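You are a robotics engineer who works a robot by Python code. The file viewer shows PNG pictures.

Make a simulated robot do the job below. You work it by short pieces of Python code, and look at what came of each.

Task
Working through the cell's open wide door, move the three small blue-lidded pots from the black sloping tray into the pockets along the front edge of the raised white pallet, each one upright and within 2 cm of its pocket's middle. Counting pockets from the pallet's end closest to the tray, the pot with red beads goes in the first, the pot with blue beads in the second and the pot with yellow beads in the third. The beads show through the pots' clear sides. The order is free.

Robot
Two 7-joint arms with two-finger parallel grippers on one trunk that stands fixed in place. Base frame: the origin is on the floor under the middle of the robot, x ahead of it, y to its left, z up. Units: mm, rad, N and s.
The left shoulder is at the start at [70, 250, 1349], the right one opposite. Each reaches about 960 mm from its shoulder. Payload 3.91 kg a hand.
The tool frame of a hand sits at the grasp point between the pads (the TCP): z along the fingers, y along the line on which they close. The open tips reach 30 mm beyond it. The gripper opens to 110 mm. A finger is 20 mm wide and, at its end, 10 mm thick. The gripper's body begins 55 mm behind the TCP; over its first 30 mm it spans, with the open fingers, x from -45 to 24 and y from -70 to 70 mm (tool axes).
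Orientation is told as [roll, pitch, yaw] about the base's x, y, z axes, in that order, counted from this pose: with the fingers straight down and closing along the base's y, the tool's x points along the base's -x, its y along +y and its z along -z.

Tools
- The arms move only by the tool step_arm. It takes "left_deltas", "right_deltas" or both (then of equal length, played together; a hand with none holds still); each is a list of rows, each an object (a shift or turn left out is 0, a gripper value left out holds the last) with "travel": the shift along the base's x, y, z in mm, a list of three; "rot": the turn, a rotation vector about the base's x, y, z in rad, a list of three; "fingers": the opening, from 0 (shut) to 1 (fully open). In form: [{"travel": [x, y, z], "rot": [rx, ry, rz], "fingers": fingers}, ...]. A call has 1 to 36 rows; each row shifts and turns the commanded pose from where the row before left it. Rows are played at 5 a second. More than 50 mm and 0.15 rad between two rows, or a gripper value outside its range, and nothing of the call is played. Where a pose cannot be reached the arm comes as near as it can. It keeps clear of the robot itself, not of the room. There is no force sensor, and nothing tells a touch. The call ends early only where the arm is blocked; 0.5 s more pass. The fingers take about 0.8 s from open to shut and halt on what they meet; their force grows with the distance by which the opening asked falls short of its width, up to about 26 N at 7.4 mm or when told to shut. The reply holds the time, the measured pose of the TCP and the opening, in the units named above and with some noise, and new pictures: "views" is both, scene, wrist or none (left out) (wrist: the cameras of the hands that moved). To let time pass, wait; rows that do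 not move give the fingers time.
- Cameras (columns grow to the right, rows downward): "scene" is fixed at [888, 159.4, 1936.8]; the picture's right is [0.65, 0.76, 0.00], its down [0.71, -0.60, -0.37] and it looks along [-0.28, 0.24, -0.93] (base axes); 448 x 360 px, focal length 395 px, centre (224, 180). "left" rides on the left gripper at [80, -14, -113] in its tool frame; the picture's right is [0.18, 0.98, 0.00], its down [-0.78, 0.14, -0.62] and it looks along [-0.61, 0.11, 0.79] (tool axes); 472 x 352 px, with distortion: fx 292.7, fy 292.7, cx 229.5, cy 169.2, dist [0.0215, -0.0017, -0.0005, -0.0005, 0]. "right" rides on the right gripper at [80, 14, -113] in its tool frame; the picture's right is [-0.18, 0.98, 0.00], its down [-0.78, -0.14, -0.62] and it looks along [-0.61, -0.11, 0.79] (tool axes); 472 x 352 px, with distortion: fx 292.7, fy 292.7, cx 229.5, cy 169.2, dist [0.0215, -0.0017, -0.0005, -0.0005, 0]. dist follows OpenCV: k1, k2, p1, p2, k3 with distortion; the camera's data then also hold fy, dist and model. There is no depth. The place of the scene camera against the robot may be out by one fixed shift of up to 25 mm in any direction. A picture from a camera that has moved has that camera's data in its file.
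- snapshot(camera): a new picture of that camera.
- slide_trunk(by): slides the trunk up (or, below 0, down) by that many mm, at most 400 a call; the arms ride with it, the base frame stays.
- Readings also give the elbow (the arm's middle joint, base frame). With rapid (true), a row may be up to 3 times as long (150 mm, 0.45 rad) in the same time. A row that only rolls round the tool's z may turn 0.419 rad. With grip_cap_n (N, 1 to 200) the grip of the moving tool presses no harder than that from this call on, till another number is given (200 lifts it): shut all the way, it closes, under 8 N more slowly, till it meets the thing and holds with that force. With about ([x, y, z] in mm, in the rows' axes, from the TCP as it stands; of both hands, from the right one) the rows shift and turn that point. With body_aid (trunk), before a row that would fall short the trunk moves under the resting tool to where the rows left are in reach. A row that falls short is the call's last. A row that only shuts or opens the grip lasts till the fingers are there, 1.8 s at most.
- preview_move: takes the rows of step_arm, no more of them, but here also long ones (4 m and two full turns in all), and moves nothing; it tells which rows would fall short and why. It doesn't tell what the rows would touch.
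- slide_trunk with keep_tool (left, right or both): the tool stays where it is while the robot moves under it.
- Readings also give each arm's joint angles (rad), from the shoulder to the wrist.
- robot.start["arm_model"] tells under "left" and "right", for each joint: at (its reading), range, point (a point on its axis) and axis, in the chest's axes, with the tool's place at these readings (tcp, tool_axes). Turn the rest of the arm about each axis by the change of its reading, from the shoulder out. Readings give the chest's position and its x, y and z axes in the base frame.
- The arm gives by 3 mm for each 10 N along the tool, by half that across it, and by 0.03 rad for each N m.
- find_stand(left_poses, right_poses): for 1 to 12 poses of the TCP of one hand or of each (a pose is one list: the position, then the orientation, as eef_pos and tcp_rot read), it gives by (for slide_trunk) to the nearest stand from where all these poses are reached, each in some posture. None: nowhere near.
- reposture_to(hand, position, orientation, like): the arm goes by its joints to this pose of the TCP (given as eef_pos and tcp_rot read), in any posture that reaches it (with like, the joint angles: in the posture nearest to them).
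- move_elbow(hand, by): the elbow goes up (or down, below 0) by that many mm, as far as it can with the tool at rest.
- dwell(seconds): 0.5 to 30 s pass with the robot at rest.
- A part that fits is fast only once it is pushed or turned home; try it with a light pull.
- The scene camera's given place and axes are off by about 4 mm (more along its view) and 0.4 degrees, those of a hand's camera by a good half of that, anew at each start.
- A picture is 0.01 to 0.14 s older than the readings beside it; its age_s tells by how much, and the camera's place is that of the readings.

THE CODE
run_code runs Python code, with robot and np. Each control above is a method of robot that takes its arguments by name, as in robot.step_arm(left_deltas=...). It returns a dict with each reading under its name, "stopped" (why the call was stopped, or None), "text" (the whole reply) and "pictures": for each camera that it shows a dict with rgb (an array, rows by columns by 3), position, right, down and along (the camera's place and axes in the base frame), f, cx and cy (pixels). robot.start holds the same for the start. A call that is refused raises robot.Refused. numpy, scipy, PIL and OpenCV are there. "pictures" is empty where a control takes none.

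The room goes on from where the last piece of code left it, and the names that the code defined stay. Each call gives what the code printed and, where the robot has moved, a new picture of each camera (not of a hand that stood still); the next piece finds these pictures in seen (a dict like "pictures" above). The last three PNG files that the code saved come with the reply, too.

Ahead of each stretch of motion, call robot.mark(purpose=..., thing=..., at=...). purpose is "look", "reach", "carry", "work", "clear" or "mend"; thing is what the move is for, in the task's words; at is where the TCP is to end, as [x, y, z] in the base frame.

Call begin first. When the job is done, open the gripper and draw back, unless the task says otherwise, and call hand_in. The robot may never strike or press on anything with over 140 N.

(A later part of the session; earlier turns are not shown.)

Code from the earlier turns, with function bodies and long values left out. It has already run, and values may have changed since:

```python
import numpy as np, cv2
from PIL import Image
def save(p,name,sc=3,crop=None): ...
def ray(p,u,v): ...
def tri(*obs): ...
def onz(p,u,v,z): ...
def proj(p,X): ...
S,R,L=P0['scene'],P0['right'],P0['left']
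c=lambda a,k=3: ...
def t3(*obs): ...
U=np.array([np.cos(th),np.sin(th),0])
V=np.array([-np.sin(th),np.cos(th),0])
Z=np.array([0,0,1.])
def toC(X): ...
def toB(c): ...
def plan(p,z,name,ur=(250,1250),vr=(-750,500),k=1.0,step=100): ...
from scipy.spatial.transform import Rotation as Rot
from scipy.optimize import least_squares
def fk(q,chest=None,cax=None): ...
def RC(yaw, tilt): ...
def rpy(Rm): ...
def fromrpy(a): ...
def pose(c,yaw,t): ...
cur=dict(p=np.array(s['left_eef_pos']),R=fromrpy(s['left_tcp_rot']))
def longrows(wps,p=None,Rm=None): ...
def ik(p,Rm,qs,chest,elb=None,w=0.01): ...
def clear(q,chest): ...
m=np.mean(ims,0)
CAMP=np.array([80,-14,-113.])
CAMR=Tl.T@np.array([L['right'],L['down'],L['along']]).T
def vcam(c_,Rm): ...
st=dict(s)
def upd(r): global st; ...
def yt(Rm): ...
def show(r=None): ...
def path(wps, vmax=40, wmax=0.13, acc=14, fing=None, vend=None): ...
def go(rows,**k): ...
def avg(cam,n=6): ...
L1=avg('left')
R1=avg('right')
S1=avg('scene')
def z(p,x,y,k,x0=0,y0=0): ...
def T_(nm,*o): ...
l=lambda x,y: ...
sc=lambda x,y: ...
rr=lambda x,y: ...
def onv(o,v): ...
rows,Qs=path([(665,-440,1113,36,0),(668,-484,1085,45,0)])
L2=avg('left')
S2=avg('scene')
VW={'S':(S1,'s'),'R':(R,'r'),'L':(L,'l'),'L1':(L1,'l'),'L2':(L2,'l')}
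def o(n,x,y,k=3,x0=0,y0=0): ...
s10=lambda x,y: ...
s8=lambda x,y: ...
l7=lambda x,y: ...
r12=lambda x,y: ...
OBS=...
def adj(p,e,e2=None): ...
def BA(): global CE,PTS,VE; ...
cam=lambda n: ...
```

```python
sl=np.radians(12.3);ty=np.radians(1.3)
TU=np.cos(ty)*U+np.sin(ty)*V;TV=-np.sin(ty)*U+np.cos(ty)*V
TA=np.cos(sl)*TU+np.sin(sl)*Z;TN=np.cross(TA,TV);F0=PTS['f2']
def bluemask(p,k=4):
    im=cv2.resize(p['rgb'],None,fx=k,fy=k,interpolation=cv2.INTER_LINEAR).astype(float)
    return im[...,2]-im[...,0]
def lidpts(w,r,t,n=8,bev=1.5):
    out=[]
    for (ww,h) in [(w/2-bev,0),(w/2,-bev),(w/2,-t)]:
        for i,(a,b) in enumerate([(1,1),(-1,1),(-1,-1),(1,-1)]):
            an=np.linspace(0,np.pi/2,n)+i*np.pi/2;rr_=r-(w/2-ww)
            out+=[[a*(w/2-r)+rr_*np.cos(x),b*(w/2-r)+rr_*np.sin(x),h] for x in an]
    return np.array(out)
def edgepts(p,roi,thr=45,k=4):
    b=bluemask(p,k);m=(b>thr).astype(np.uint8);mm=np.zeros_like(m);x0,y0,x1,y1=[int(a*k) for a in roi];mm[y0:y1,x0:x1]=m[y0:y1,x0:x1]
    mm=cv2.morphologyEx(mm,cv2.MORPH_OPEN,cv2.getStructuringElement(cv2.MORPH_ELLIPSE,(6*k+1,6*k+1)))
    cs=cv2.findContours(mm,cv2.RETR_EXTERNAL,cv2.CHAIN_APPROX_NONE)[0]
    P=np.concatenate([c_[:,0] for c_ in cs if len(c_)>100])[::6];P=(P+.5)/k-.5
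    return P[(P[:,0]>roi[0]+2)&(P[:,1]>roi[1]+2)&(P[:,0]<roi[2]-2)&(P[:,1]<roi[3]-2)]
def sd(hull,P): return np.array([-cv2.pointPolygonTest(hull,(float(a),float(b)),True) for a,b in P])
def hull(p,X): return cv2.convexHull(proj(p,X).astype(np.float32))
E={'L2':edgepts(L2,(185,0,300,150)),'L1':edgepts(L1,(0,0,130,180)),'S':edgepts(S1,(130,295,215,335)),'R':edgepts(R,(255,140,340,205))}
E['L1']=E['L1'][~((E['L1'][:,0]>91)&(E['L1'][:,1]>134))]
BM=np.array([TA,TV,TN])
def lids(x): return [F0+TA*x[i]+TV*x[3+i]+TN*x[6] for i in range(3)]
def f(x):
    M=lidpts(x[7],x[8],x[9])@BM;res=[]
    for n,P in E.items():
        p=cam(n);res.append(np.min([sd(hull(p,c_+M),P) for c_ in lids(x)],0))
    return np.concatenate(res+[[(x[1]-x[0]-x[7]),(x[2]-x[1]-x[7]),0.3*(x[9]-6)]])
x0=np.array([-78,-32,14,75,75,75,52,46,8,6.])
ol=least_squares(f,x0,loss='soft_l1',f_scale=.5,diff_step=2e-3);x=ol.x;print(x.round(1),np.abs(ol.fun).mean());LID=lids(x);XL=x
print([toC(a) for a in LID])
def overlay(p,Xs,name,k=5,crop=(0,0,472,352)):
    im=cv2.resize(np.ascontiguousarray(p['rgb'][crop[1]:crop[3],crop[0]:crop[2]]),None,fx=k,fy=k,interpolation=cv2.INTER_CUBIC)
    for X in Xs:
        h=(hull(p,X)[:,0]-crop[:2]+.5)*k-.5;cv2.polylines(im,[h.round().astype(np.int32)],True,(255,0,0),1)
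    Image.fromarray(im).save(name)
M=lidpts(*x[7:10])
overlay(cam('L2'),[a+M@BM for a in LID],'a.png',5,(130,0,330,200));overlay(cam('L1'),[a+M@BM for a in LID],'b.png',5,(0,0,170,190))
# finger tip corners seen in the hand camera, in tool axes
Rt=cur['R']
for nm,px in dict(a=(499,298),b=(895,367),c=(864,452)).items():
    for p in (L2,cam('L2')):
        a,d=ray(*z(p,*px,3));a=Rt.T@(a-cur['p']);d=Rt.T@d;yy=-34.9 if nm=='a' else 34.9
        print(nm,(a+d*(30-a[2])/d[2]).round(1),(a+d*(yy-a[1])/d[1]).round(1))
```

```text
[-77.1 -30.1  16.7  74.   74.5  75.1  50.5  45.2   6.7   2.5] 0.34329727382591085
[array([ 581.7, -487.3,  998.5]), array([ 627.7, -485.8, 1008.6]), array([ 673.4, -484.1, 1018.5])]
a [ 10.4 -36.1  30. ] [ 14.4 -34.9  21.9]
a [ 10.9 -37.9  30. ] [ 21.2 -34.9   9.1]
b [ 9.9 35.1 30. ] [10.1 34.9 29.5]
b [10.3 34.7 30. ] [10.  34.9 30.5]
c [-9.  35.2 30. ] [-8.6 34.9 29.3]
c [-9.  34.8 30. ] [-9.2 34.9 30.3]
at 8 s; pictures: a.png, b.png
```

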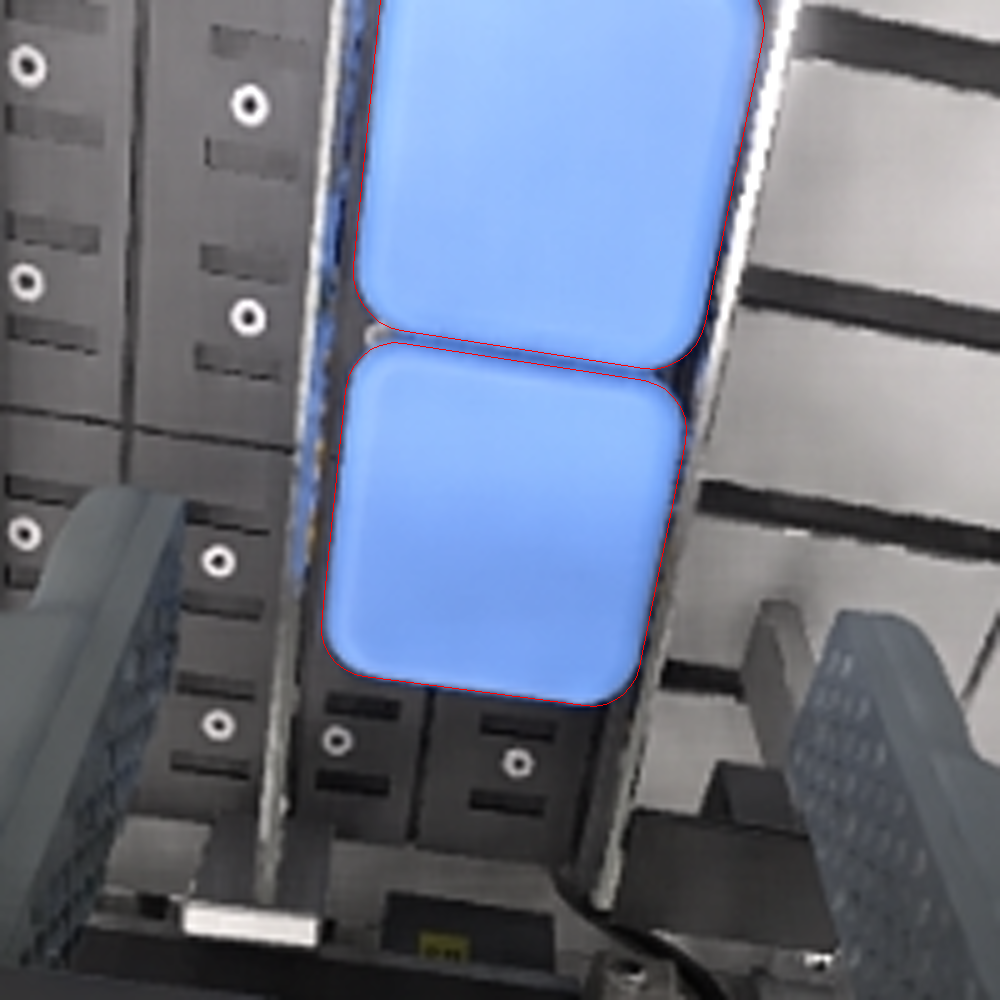

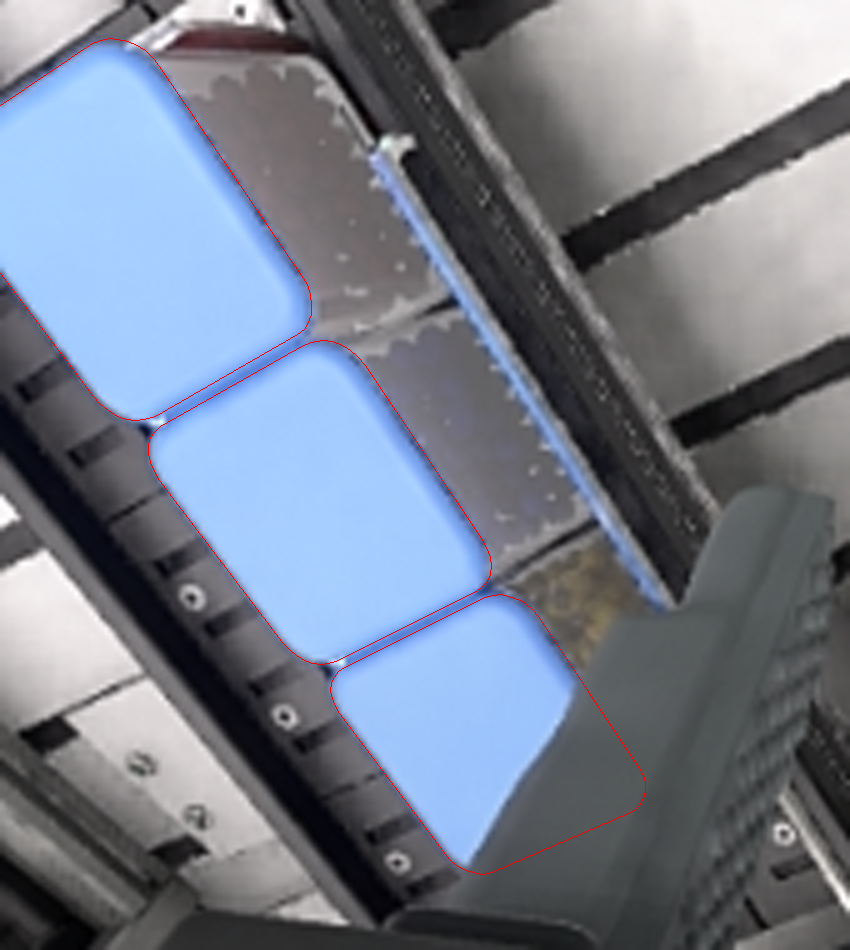

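```python
def tr(X): return (BM@(X-F0)).round(1)
def line3(p1,a1,b1,p2,pts):
    o1,da=ray(p1,*a1[1:]);_,db=ray(p1,*b1[1:]);n=np.cross(da,db);out=[]
    for q in pts:
        a,d=ray(p2,*q[1:]);out.append(a+d*((o1-a)@n)/(d@n))
    return out
for X in line3(cam('L2'),o('',860,10),o('',757,520),cam('L1'),[l7(555,228),l7(935,850),l7(1140,1210)]): print('+v rail',toC(X),tr(X))
for X in line3(cam('L2'),o('',860,10),o('',757,520),cam('R'),[r12(935,582),r12(1130,712)]): print('+v rail R',toC(X),tr(X))
for X in line3(cam('S'),s10(200,395),s10(860,435),cam('L2'),[o('',594,10),o('',555,450)]): print('-v rail',toC(X),tr(X))
# pot bottom edge, pot 1 (+v side) and pot 3 (upper end)
a,d=ray(cam('L1'),*l7(480,140)[1:])
for vv in (94,95,96,97): print(vv,tr(a+d*((F0+vv*TV-a)@TV)/(d@TV)))
a,d=ray(cam('S'),*s10(763,295)[1:])
for hh in (-2,0,2,4): print(hh,tr(a+d*((F0+hh*TN-a)@TN)/(d@TN)))
# pallet by corrected cameras
plan(cam('S'),1100,'b.png',ur=(880,1150),vr=(-320,260),k=2,step=50)
for nm,(a,b) in dict(x1=(o('',520,1),(517,527)),).items(): pass
for (sx,sy),(lx,ly) in [((287,229),(522,528)),((399,235),(577,667))]:
    X,e=tri((cam('S'),*o('',sx,sy,5,280,20)[1:]),(cam('L'),*o('',lx,ly,8,380,150)[1:]));print('pallet cross',toC(X),e)
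```

```text
+v rail [ 591.2 -456.   966.6] [-74.  105.1  17.1]
+v rail [ 674.6 -454.1  987.5] [ 12.  105.1  19.8]
+v rail [ 731.  -453.3 1004.4] [ 70.7 104.6  24.3]
+v rail R [ 684.3 -454.3  992. ] [ 22.4 104.7  22.1]
+v rail R [ 725.6 -452.6  998.6] [ 64.1 105.4  19.7]
-v rail [ 620.9 -513.9  989.4] [-41.4  46.5  33.4]
-v rail [ 718.1 -511.3 1011.7] [58.4 46.9 34.4]
94 [-89.7  94.    0.8]
95 [-89.2  95.    2.7]
96 [-88.8  96.    4.5]
97 [-88.3  97.    6.4]
-2 [36.8 75.7 -2. ]
0 [37.3 75.6  0. ]
2 [37.9 75.5  2. ]
4 [38.4 75.5  4. ]
pallet cross [ 985.5  156.2 1097.1] [2.9, 2.9]
pallet cross [1043.   158.  1095.5] [2.5, 2.5]
at 8 s; pictures: b.png
```

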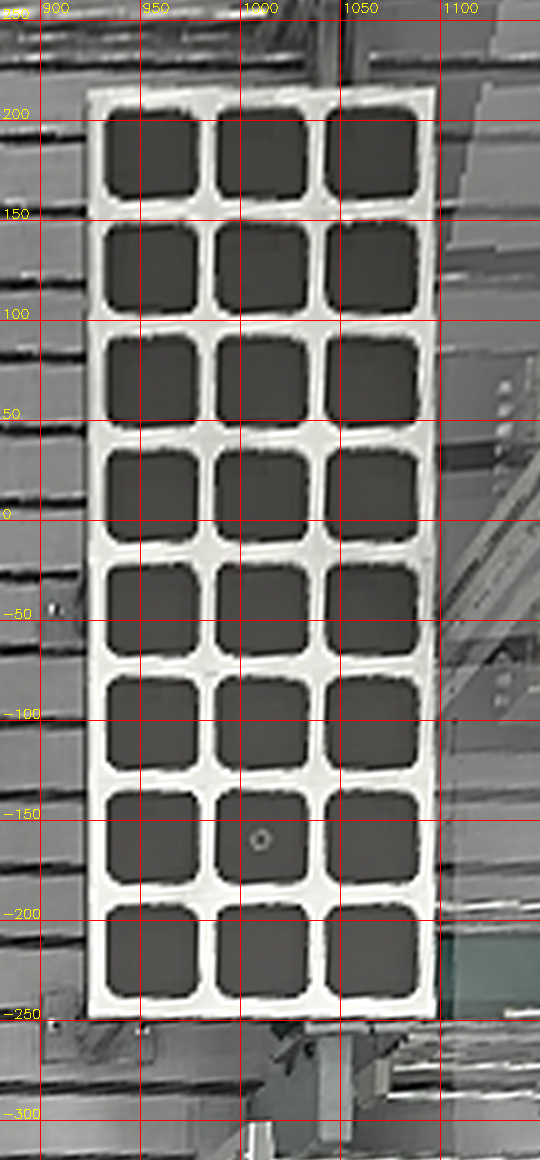

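```python
def cutv(n,ob,vv):
    a,d=ray(cam(n),*ob[1:]);return tr(a+d*((F0+vv*TV-a)@TV)/(d@TV))
for nm,n,ob in [('glint R up','R',r12(842,917)),('glint R low','R',r12(135,430)),('L1 notch12','L1',l7(220,592)),('L1 notch23','L1',l7(470,928))]:
    print(nm,cutv(n,ob,46.7))
for nm,a,b in [('bracket top',s10(940,447),o('L2',540,553)),('rail end',s10(920,441),o('L2',268,893,5,130,0))]:
    X,e=tri((cam('S'),*a[1:]),(cam('L2'),*b[1:]));print(nm,toC(X),tr(X),e)
save(L2,'a.png',12,(150,110,270,200))
save(m.round().astype(np.uint8),'b.png',12,(240,125,345,210))
save(R1,'c.png',12,(235,140,335,215))
```

```text
glint R up [56.2 46.7 24.3]
glint R low [-96.   46.7  27.8]
L1 notch12 [-55.5  46.7  34.2]
L1 notch23 [-6.6 46.7 34.3]
bracket top [ 747.6 -512.  1019.1] [88.7 45.5 35.3] [0.0, 0.0]
rail end [ 743.2 -510.5 1016.3] [83.8 47.1 33.6] [0.7, 0.7]
at 8 s; pictures: a.png, b.png, c.png
```

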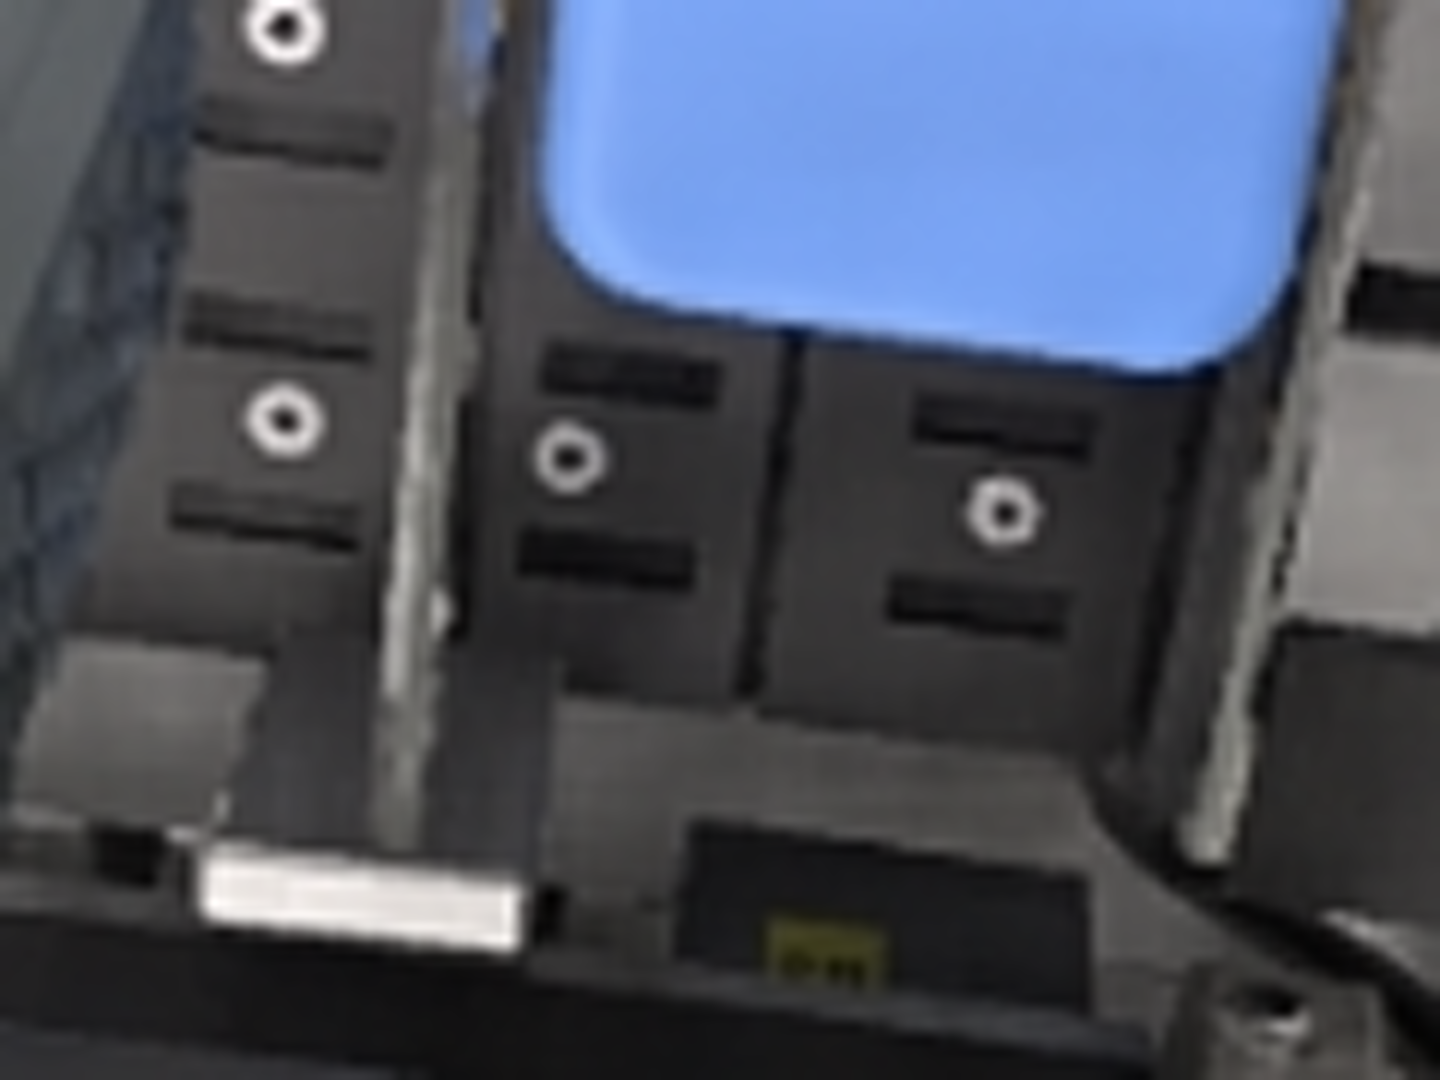

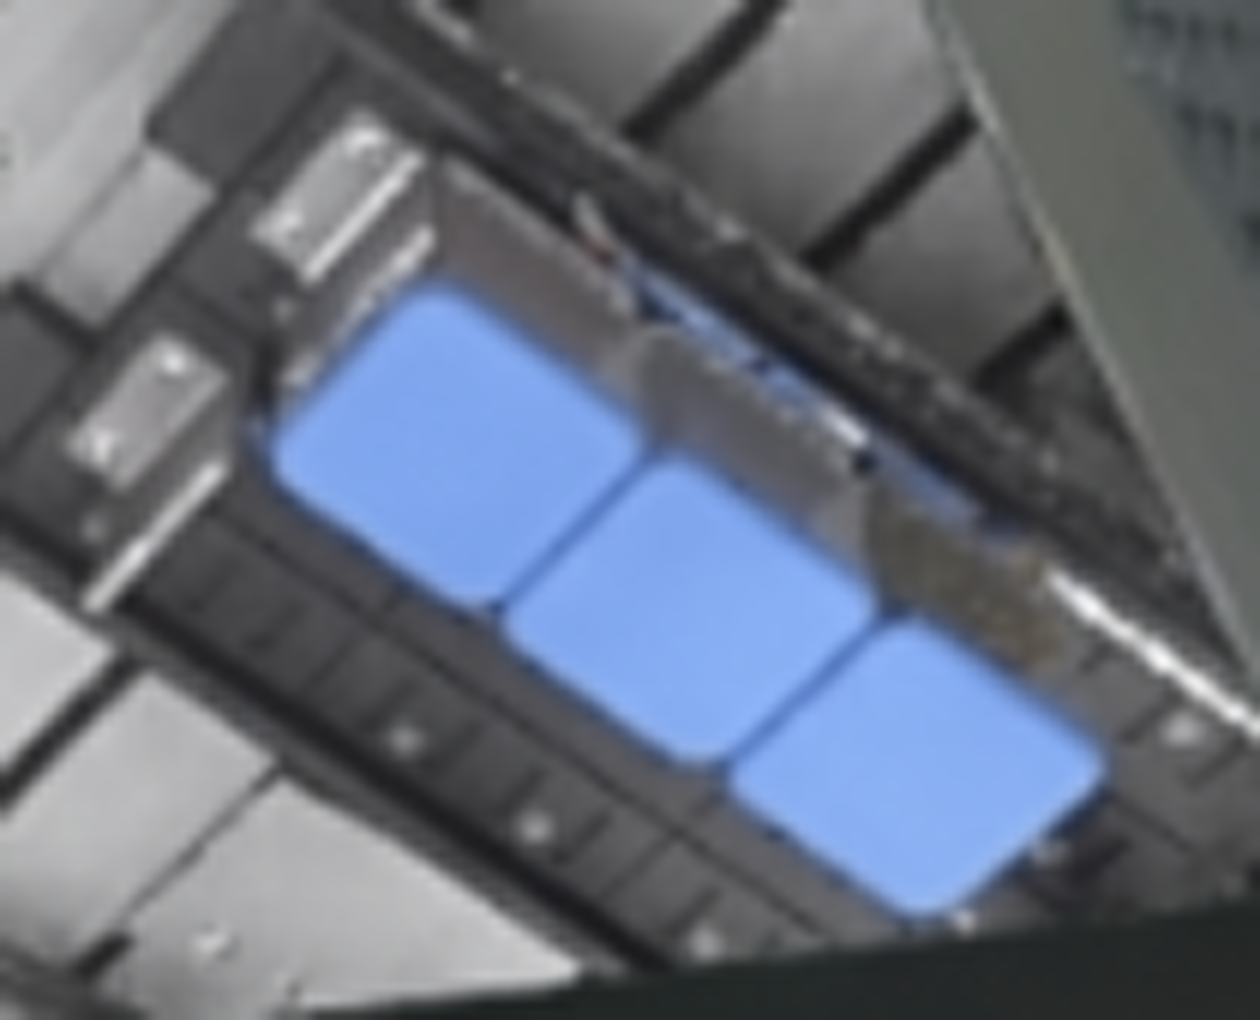

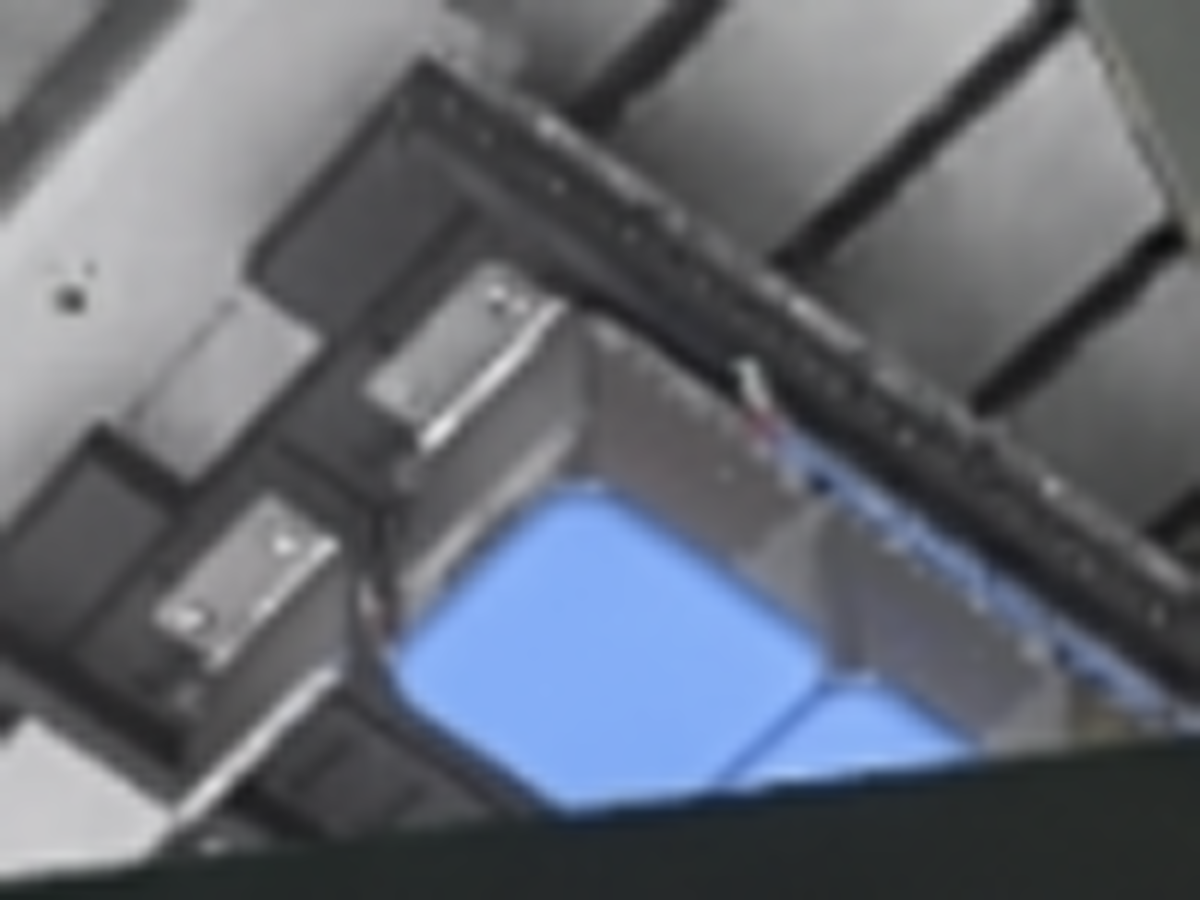

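```python
def grasp_pose(i,gam,hmin=36.5):
    b=np.radians(gam+12.3);d=(48-hmin-10*np.sin(b))/np.cos(b)
    Rm=RC(46.3,gam);p=LID[i]-2.5*TN+Rm[:,2]*(d-30);return p,Rm
pg,Rg=grasp_pose(2,0);print(toC(pg))
robot.mark(purpose='reach',thing='pot with yellow beads',at=list(map(float,pg)))
rows,Qs=path([(*toC(pg),46.3,0)],vmax=20,acc=8)
r=go(rows,views='none')
L3=avg('left',4);VW['L3']=(L3,'l');VE['L3']=np.zeros(6)
overlay(cam('L3'),[a+M@BM for a in LID],'a.png',4,(80,0,400,220))
```

```text
[ 673.9 -484.1 1036.5]
t 8.9 stopped None tcp [ 673.4 -486.6 1037.5] yaw,tilt,roll [46.3 -0.2  0.3] grip 69.8
q [1.501, 0.094, -1.445, 0.527, -1.714, 1.567, -1.904] elbow [ 520.4 -141.7 1232.1] chest [6.2, -0.0, 1258.5] post clear 98.0
at 9 s; pictures: scene, left, a.png
```

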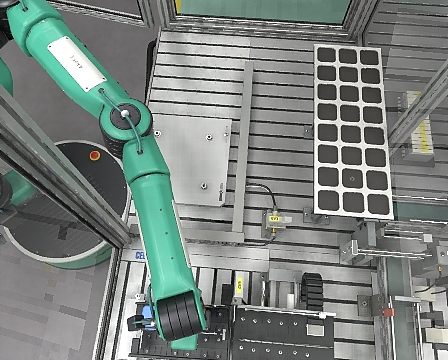

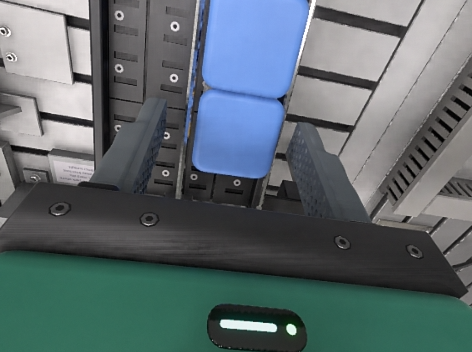

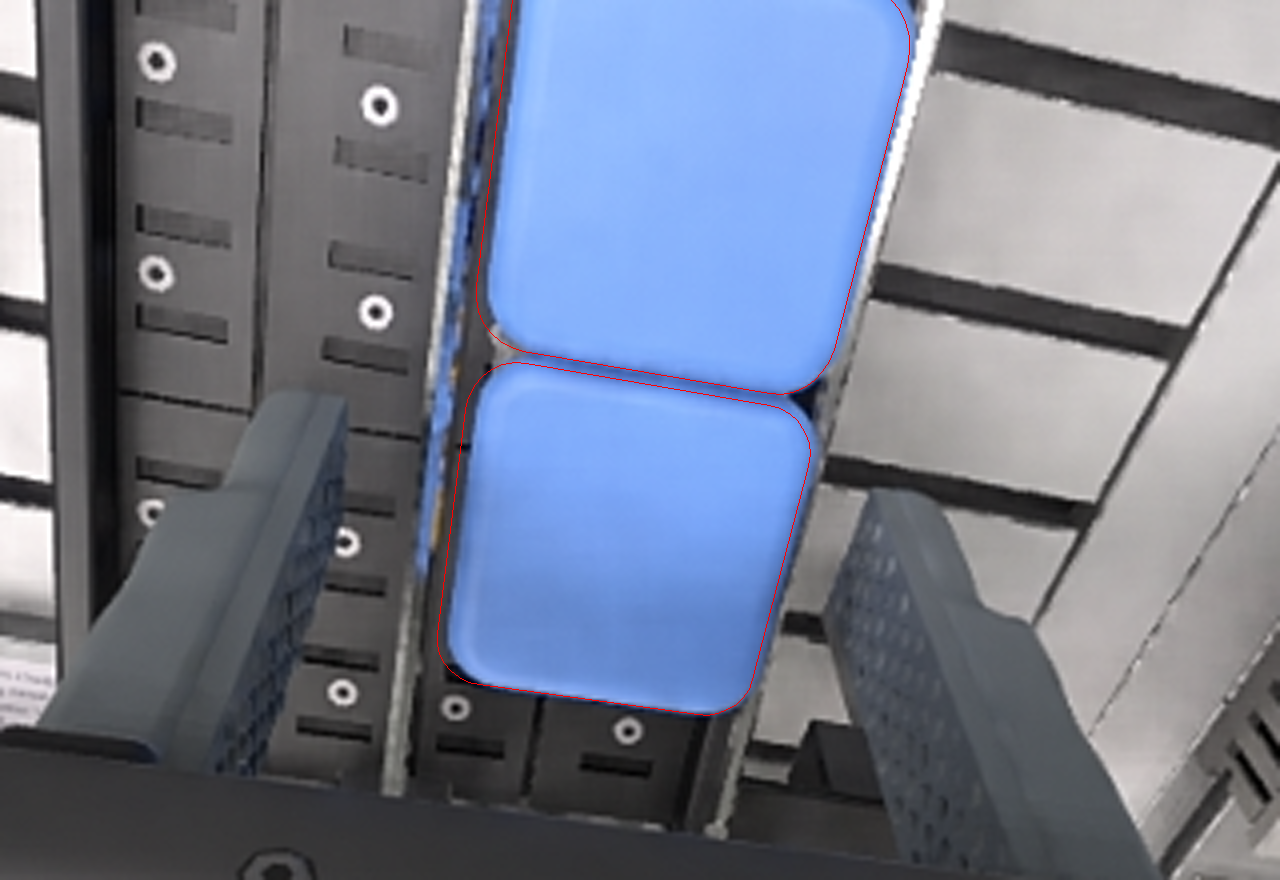

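```python
def tcp_of(p):
    A=np.array([p['right'],p['down'],p['along']]).T;u_,_,vt=np.linalg.svd(A@CAMR.T);Rm=u_@vt
    return np.array(p['position'])-Rm@CAMP,Rm
for n in ['L','L1','L2','L3']:
    p_,Rm=tcp_of(VW[n][0]);print(n,toC(p_),np.round(yt(Rm),2))
sn=[robot.snapshot(camera='left') for _ in range(4)]
print([k for k in sn[0]]);print([toC(tcp_of(a['pictures']['left'])[0]).tolist() for a in sn])
def fitlids(p,idx,roi,keep=None):
    P=edgepts(p,roi);pc=adj(p,CE['l'])
    if keep is not None: P=P[keep(P)]
    def f(x):
        return np.min([sd(hull(pc,LID[i]+x@BM+M@BM),P) for i in idx],0)
    ol=least_squares(lambda y:np.r_[f(y-100),(y[2]-100)*.5],np.zeros(3)+100,loss='soft_l1',f_scale=.5,diff_step=1e-3)
    return ol.x-100,np.abs(ol.fun).mean()
dx,e=fitlids(L3,[1,2],(185,0,315,190));print(dx,e)
p_,Rm=tcp_of(L3);print('lid in tool',(Rm.T@(LID[2]+dx@BM-p_)).round(1))
pc=adj(L3,CE['l'])
for nm,px in dict(a=(348,398),b=(872,490),c=(828,608)).items():
    a,d=ray(pc,*o('',*px,4,80,0)[1:]);a=Rm.T@(a-p_);d=Rm.T@d;print(nm,(a+d*(30-a[2])/d[2]).round(1))
```

```text
L [ 548.8   21.3 1324. ] [-0.    0.11 -0.23]
L1 [ 662.1 -346.4 1127.3] [10.05  0.    0.1 ]
L2 [ 667.8 -485.  1084.3] [44.99  0.06 -0.19]
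L3 [ 673.4 -486.9 1036.4] [46.27 -0.12 -0.06]
['stopped', 'text', 'taken', 'pictures']
[[673.4, -486.9, 1036.4], [673.4, -486.9, 1036.4], [673.4, -486.9, 1036.4], [673.4, -486.9, 1036.4]]
[ 0.09707446  1.00705925 -0.52916136] 0.4161901189628319
lid in tool [-0.2  3.8 18.4]
a [ 10.4 -35.5  30. ]
b [ 9.6 37.4 30. ]
c [-10.9  37.4  30. ]
at 9 s; pictures: none, as the robot has not moved
```

```python
cur['p']=toB((673.6,-486.7,1036.5));cur['R']=RC(46.3,0)
def go(rows,**k):
    pv=robot.preview_move(left_deltas=rows)
    if 'every row' not in pv['text']: print('NOT RUN',pv['text']);return None
    r=robot.step_arm(left_deltas=rows,**k)
    global st;st=r
    for w in rows:
        cur['p']=cur['p']+np.array(w.get('travel',[0,0,0]));cur['R']=Rot.from_rotvec(w.get('rot',[0,0,0])).as_matrix()@cur['R']
    show(r);print('cmd',toC(cur['p']),np.round(yt(cur['R']),1),'err',toC(np.array(r['left_eef_pos'])-cur['p']));return r
r=go([{'travel':list(map(float,2.8*TV)),'fingers':0.55},{'fingers':0.0}],grip_cap_n=15,views='none')
L4=avg('left',3);VW['L4']=(L4,'l');VE['L4']=np.zeros(6)
overlay(cam('L4'),[a+M@BM for a in LID],'a.png',4,(80,0,400,220))
```

```text
t 10.7 stopped None tcp [ 674.6 -483.4 1036.4] yaw,tilt,roll [46.2  0.   0.1] grip 43.1
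q [1.499, 0.112, -1.443, 0.562, -1.712, 1.571, -1.892] elbow [ 524.9 -136.8 1231.3] chest [6.3, -0.1, 1258.5] post clear 102.0
cmd [ 673.5 -483.9 1036.5] [46.3  0.   0. ] err [ 1.   0.5 -0.1]
at 11 s; pictures: scene, left, a.png
```

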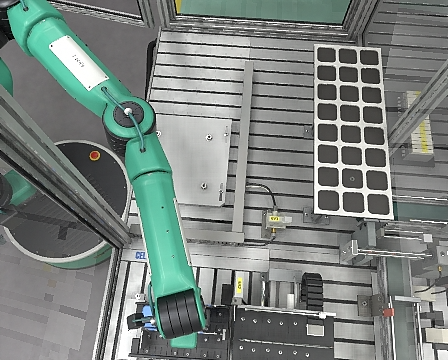

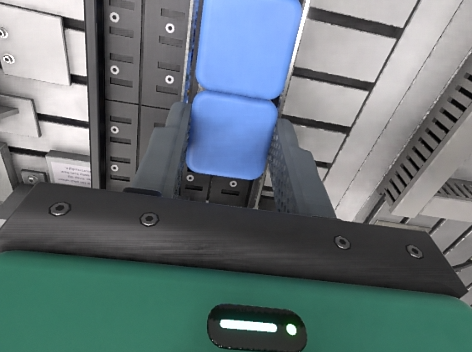

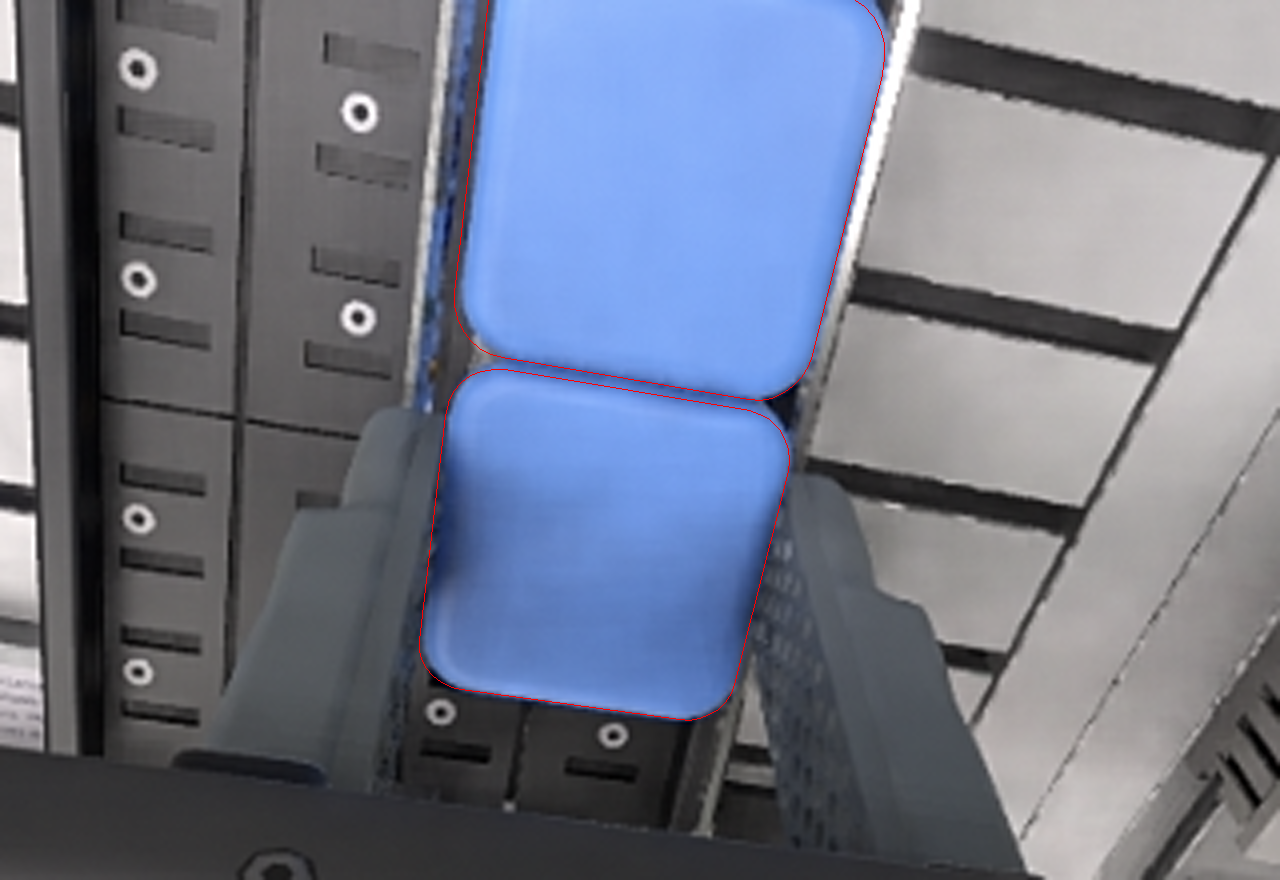

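```python
HP=50.5
def in_tool(i,dx=np.zeros(3)):
    return cur['R'].T@(LID[i]+dx@BM-cur['p'])
LT=in_tool(2);LT[1]=0.5;print(LT)
def place_pose(u,v,zb,beta,yaw=135):
    Rm=RC(yaw,beta);return toB((u,v,zb+HP))-Rm@LT,Rm
PK={1:(956,-215.5),2:(956,-158.5),3:(956,-101.5)}
pp,Rp=place_pose(*PK[3],1097,12.3);ph=toC(place_pose(*PK[3],1122,12.3)[0]);print(toC(pp),ph)
robot.mark(purpose='carry',thing='pot with yellow beads',at=list(map(float,pp)))
c0=toC(cur['p'])
rows,Qs=path([(c0[0],c0[1],c0[2]+45,46.3,0),(690,-445,1150,54,4),(810,-250,1212,100,12.3),(915,-125,1208,131,12.3),(*ph,135,12.3)],vmax=40,acc=10)
print(len(rows));print(Qs[:,:5].round(0))
r=go(rows,views='none')
if r:
    L5=avg('left',4);S5=avg('scene',3);VW['L5']=(L5,'l');VE['L5']=np.zeros(6)
    save(L5,'a.png',3);save(S5,'b.png',3)
```

```text
[ 0.18538705  0.5        17.96713031]
[ 956.5  -97.5 1165. ] [ 956.5  -97.5 1190. ]
20
[[ 6.740e+02 -4.840e+02  1.042e+03  4.600e+01  0.000e+00]
 [ 6.740e+02 -4.840e+02  1.057e+03  4.600e+01  0.000e+00]
 [ 6.740e+02 -4.840e+02  1.080e+03  4.600e+01  0.000e+00]
 [ 6.770e+02 -4.760e+02  1.111e+03  4.800e+01  1.000e+00]
 [ 6.860e+02 -4.540e+02  1.142e+03  5.200e+01  3.000e+00]
 [ 7.000e+02 -4.260e+02  1.163e+03  5.800e+01  5.000e+00]
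 [ 7.160e+02 -3.960e+02  1.178e+03  6.500e+01  7.000e+00]
 [ 7.330e+02 -3.660e+02  1.190e+03  7.200e+01  9.000e+00]
 [ 7.510e+02 -3.370e+02  1.199e+03  7.900e+01  1.000e+01]
 [ 7.700e+02 -3.080e+02  1.206e+03  8.600e+01  1.100e+01]
 [ 7.900e+02 -2.790e+02  1.210e+03  9.300e+01  1.200e+01]
 [ 8.100e+02 -2.500e+02  1.212e+03  1.000e+02  1.200e+01]
 [ 8.300e+02 -2.220e+02  1.212e+03  1.070e+02  1.200e+01]
 [ 8.500e+02 -1.950e+02  1.211e+03  1.140e+02  1.200e+01]
 [ 8.720e+02 -1.680e+02  1.211e+03  1.210e+02  1.200e+01]
 [ 8.980e+02 -1.400e+02  1.209e+03  1.280e+02  1.200e+01]
 [ 9.220e+02 -1.190e+02  1.207e+03  1.320e+02  1.200e+01]
 [ 9.410e+02 -1.070e+02  1.198e+03  1.340e+02  1.200e+01]
 [ 9.520e+02 -1.000e+02  1.192e+03  1.350e+02  1.200e+01]
 [ 9.560e+02 -9.700e+01  1.190e+03  1.350e+02  1.200e+01]]
t 15.8 stopped None tcp [ 957.   -97.2 1191.8] yaw,tilt,roll [1.35e+02 1.21e+01 1.00e-01] grip 43.1
q [1.688, 0.761, -1.299, 0.492, -1.656, 1.702, -1.042] elbow [ 625.5  102.5 1298.8] chest [5.6, 2.5, 1258.6] post clear 415.0
cmd [ 956.5  -97.5 1190. ] [135.   12.3   0. ] err [0.5 0.3 1.8]
at 16 s; pictures: scene, left, a.png, b.png
```

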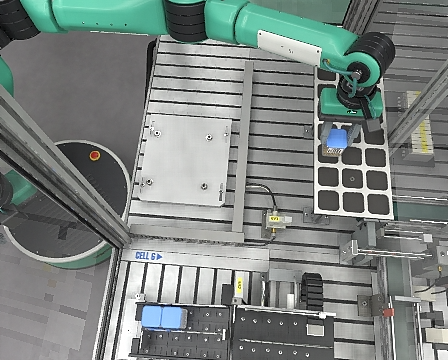

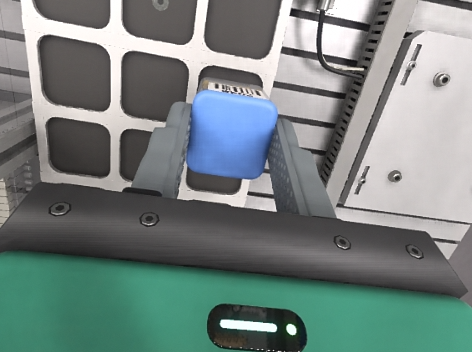

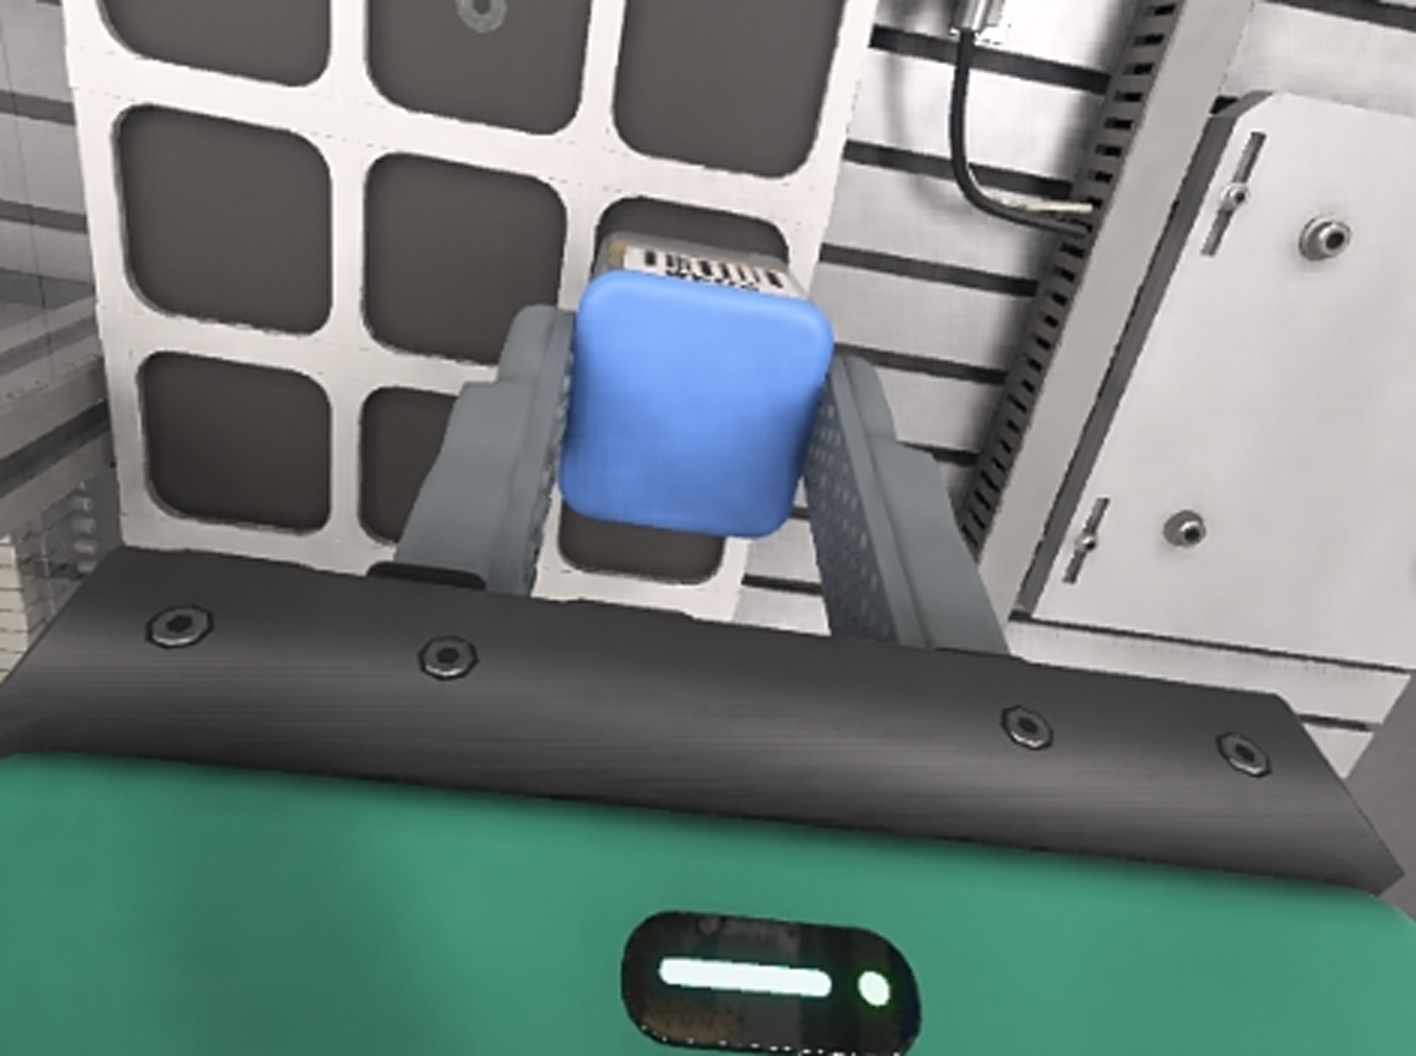

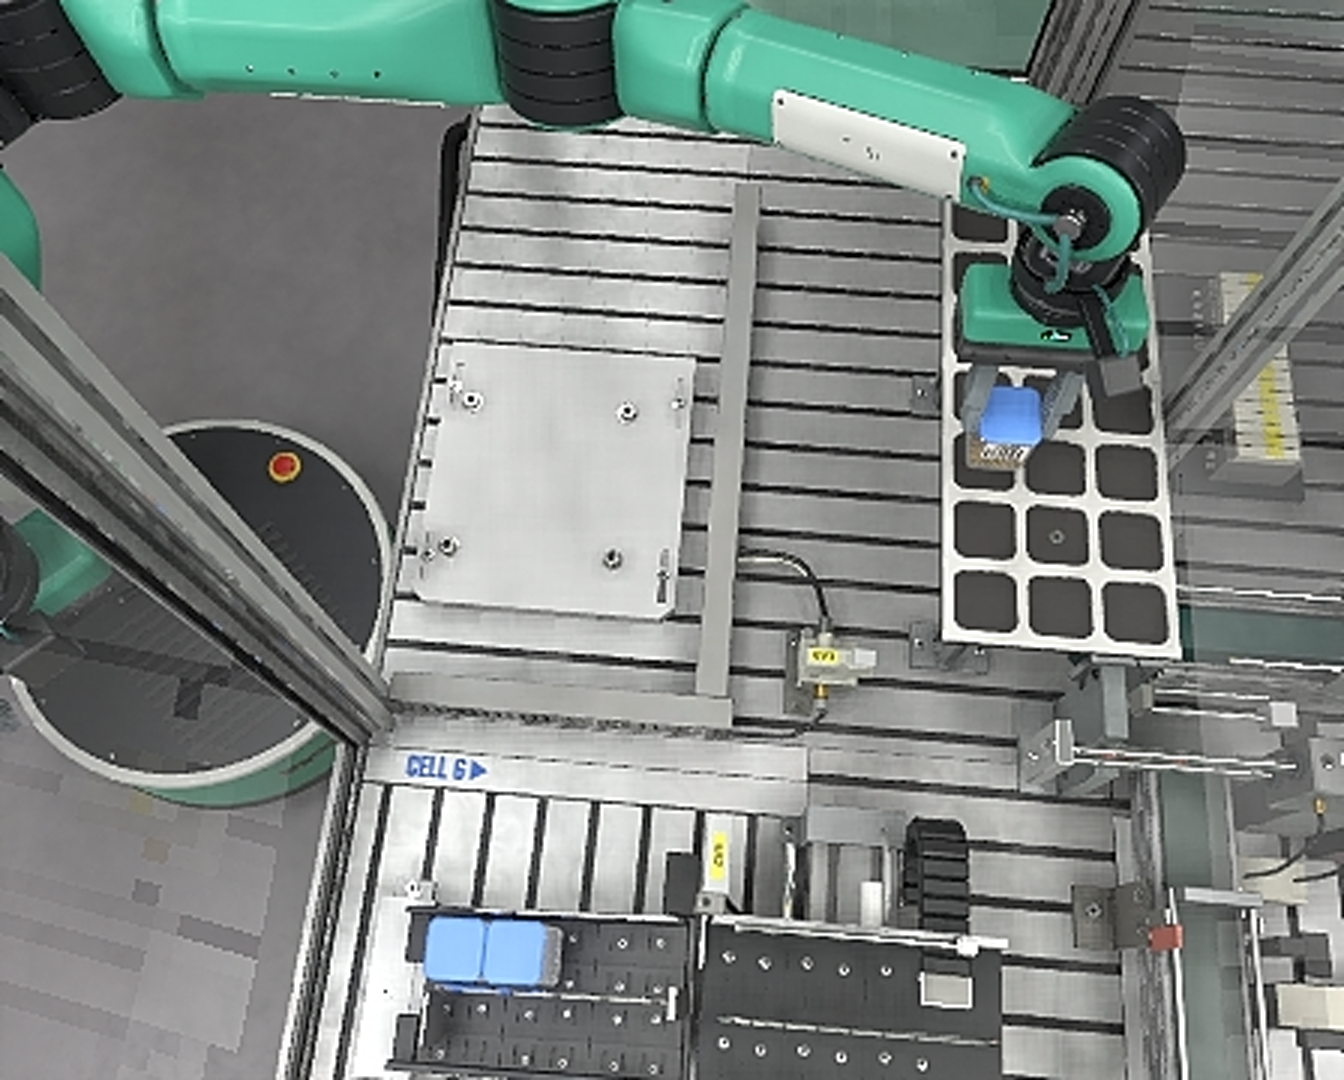

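```python
def refine(p,x,y,rad,bright=True):
    g=p['rgb'].astype(float).mean(2);yy,xx=np.mgrid[:g.shape[0],:g.shape[1]]
    return x,y
def pocket_centres(p,seeds,thr=None):
    # outline of each dark pocket, sub-pixel
    g=cv2.resize(p['rgb'].astype(np.float32).mean(2),None,fx=4,fy=4,interpolation=cv2.INTER_LINEAR)
    mk=(g<(thr or 145)).astype(np.uint8);n,lab=cv2.connectedComponents(mk,connectivity=4);out={}
    for k,(x,y) in seeds.items():
        c_=max(cv2.findContours((lab==lab[int(y*4),int(x*4)]).astype(np.uint8),cv2.RETR_EXTERNAL,cv2.CHAIN_APPROX_NONE)[0],key=len)[:,0]
        out[k]=(c_+.5)/4-.5
    return out
def planept(p,P,zz): return np.array([(lambda a,d:a+d*(zz-a[2])/d[2])(*ray(p,*q)) for q in P])
def box(p,P,zz):
    X=planept(p,P[::3],zz);u_,v_=X@U,X@V;um,vm=(u_.min()+u_.max())/2,(v_.min()+v_.max())/2
    a=np.abs(v_-vm)<12;b=np.abs(u_-um)<12
    return np.array([u_[a&(u_<um)].mean(),u_[a&(u_>um)].mean(),v_[b&(v_<vm)].mean(),v_[b&(v_>vm)].mean()])
seedS={(i,j):proj(cam('S'),toB((956+55*i,-215.5+57*j,1100)))[0]+[3,3] for i in range(3) for j in range(8)}
CS=pocket_centres(S1,seedS)
CL=pocket_centres(L5,{(2,2):(75,72),(2,3):(78,148)})
for zz in (1092,1096,1100,1104):
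    print(zz)
    for k in CL: print(' ',k,box(cam('S'),CS[k],zz).round(1),box(cam('L5'),CL[k],zz).round(1))
for zz in (1097,):
    plan(cam('L5'),zz,'a.png',ur=(900,1120),vr=(-190,10),k=5,step=20)
    plan(cam('S'),zz,'b.png',ur=(900,1120),vr=(-260,10),k=4,step=20)
for k,px in dict(b2=(1331,239),b3=(1188,528)).items(): print(k,proj(cam('L5'),PTS[k]),o('',*px)[1:])
X,e=tri((cam('S'),*o('',1056,537)[1:]),(cam('L5'),*o('',482,8)[1:]));print('ring',toC(X),e)
save(L5,'c.png',8,(20,20,300,205))
```

```text
1092
  (2, 2) [1044.9 1092.7 -121.   -73.5] [1044.4 1093.4 -127.1  -78.1]
  (2, 3) [1045.  1092.4  -63.5  -16.4] [ 672.6 1132.5 -137.3  201.2]
1096
  (2, 2) [1043.5 1091.1 -122.9  -75.5] [1043.1 1091.3 -127.5  -79.4]
  (2, 3) [1043.6 1090.7  -65.6  -18.7] [ 677.8 1129.7 -137.5  195. ]
1100
  (2, 2) [1042.1 1089.4 -124.8  -77.6] [1041.9 1089.2 -128.   -80.7]
  (2, 3) [1042.2 1089.1  -67.8  -21.1] [ 683.  1126.9 -137.9  188.9]
1104
  (2, 2) [1040.7 1087.8 -126.6  -79.8] [1040.7 1087.1 -128.5  -82. ]
  (2, 3) [1040.8 1087.5  -69.9  -23.5] [ 688.3 1124.1 -138.2  182.7]
b2 [[441.39079416  80.5926963 ]] (443.3333333333333, 79.33333333333333)
b3 [[395.58995413 177.71427396]] (395.6666666666667, 175.66666666666666)
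ring [1010.2 -159.9 1099.3] [0.0, 0.0]
at 16 s; pictures: a.png, b.png
```

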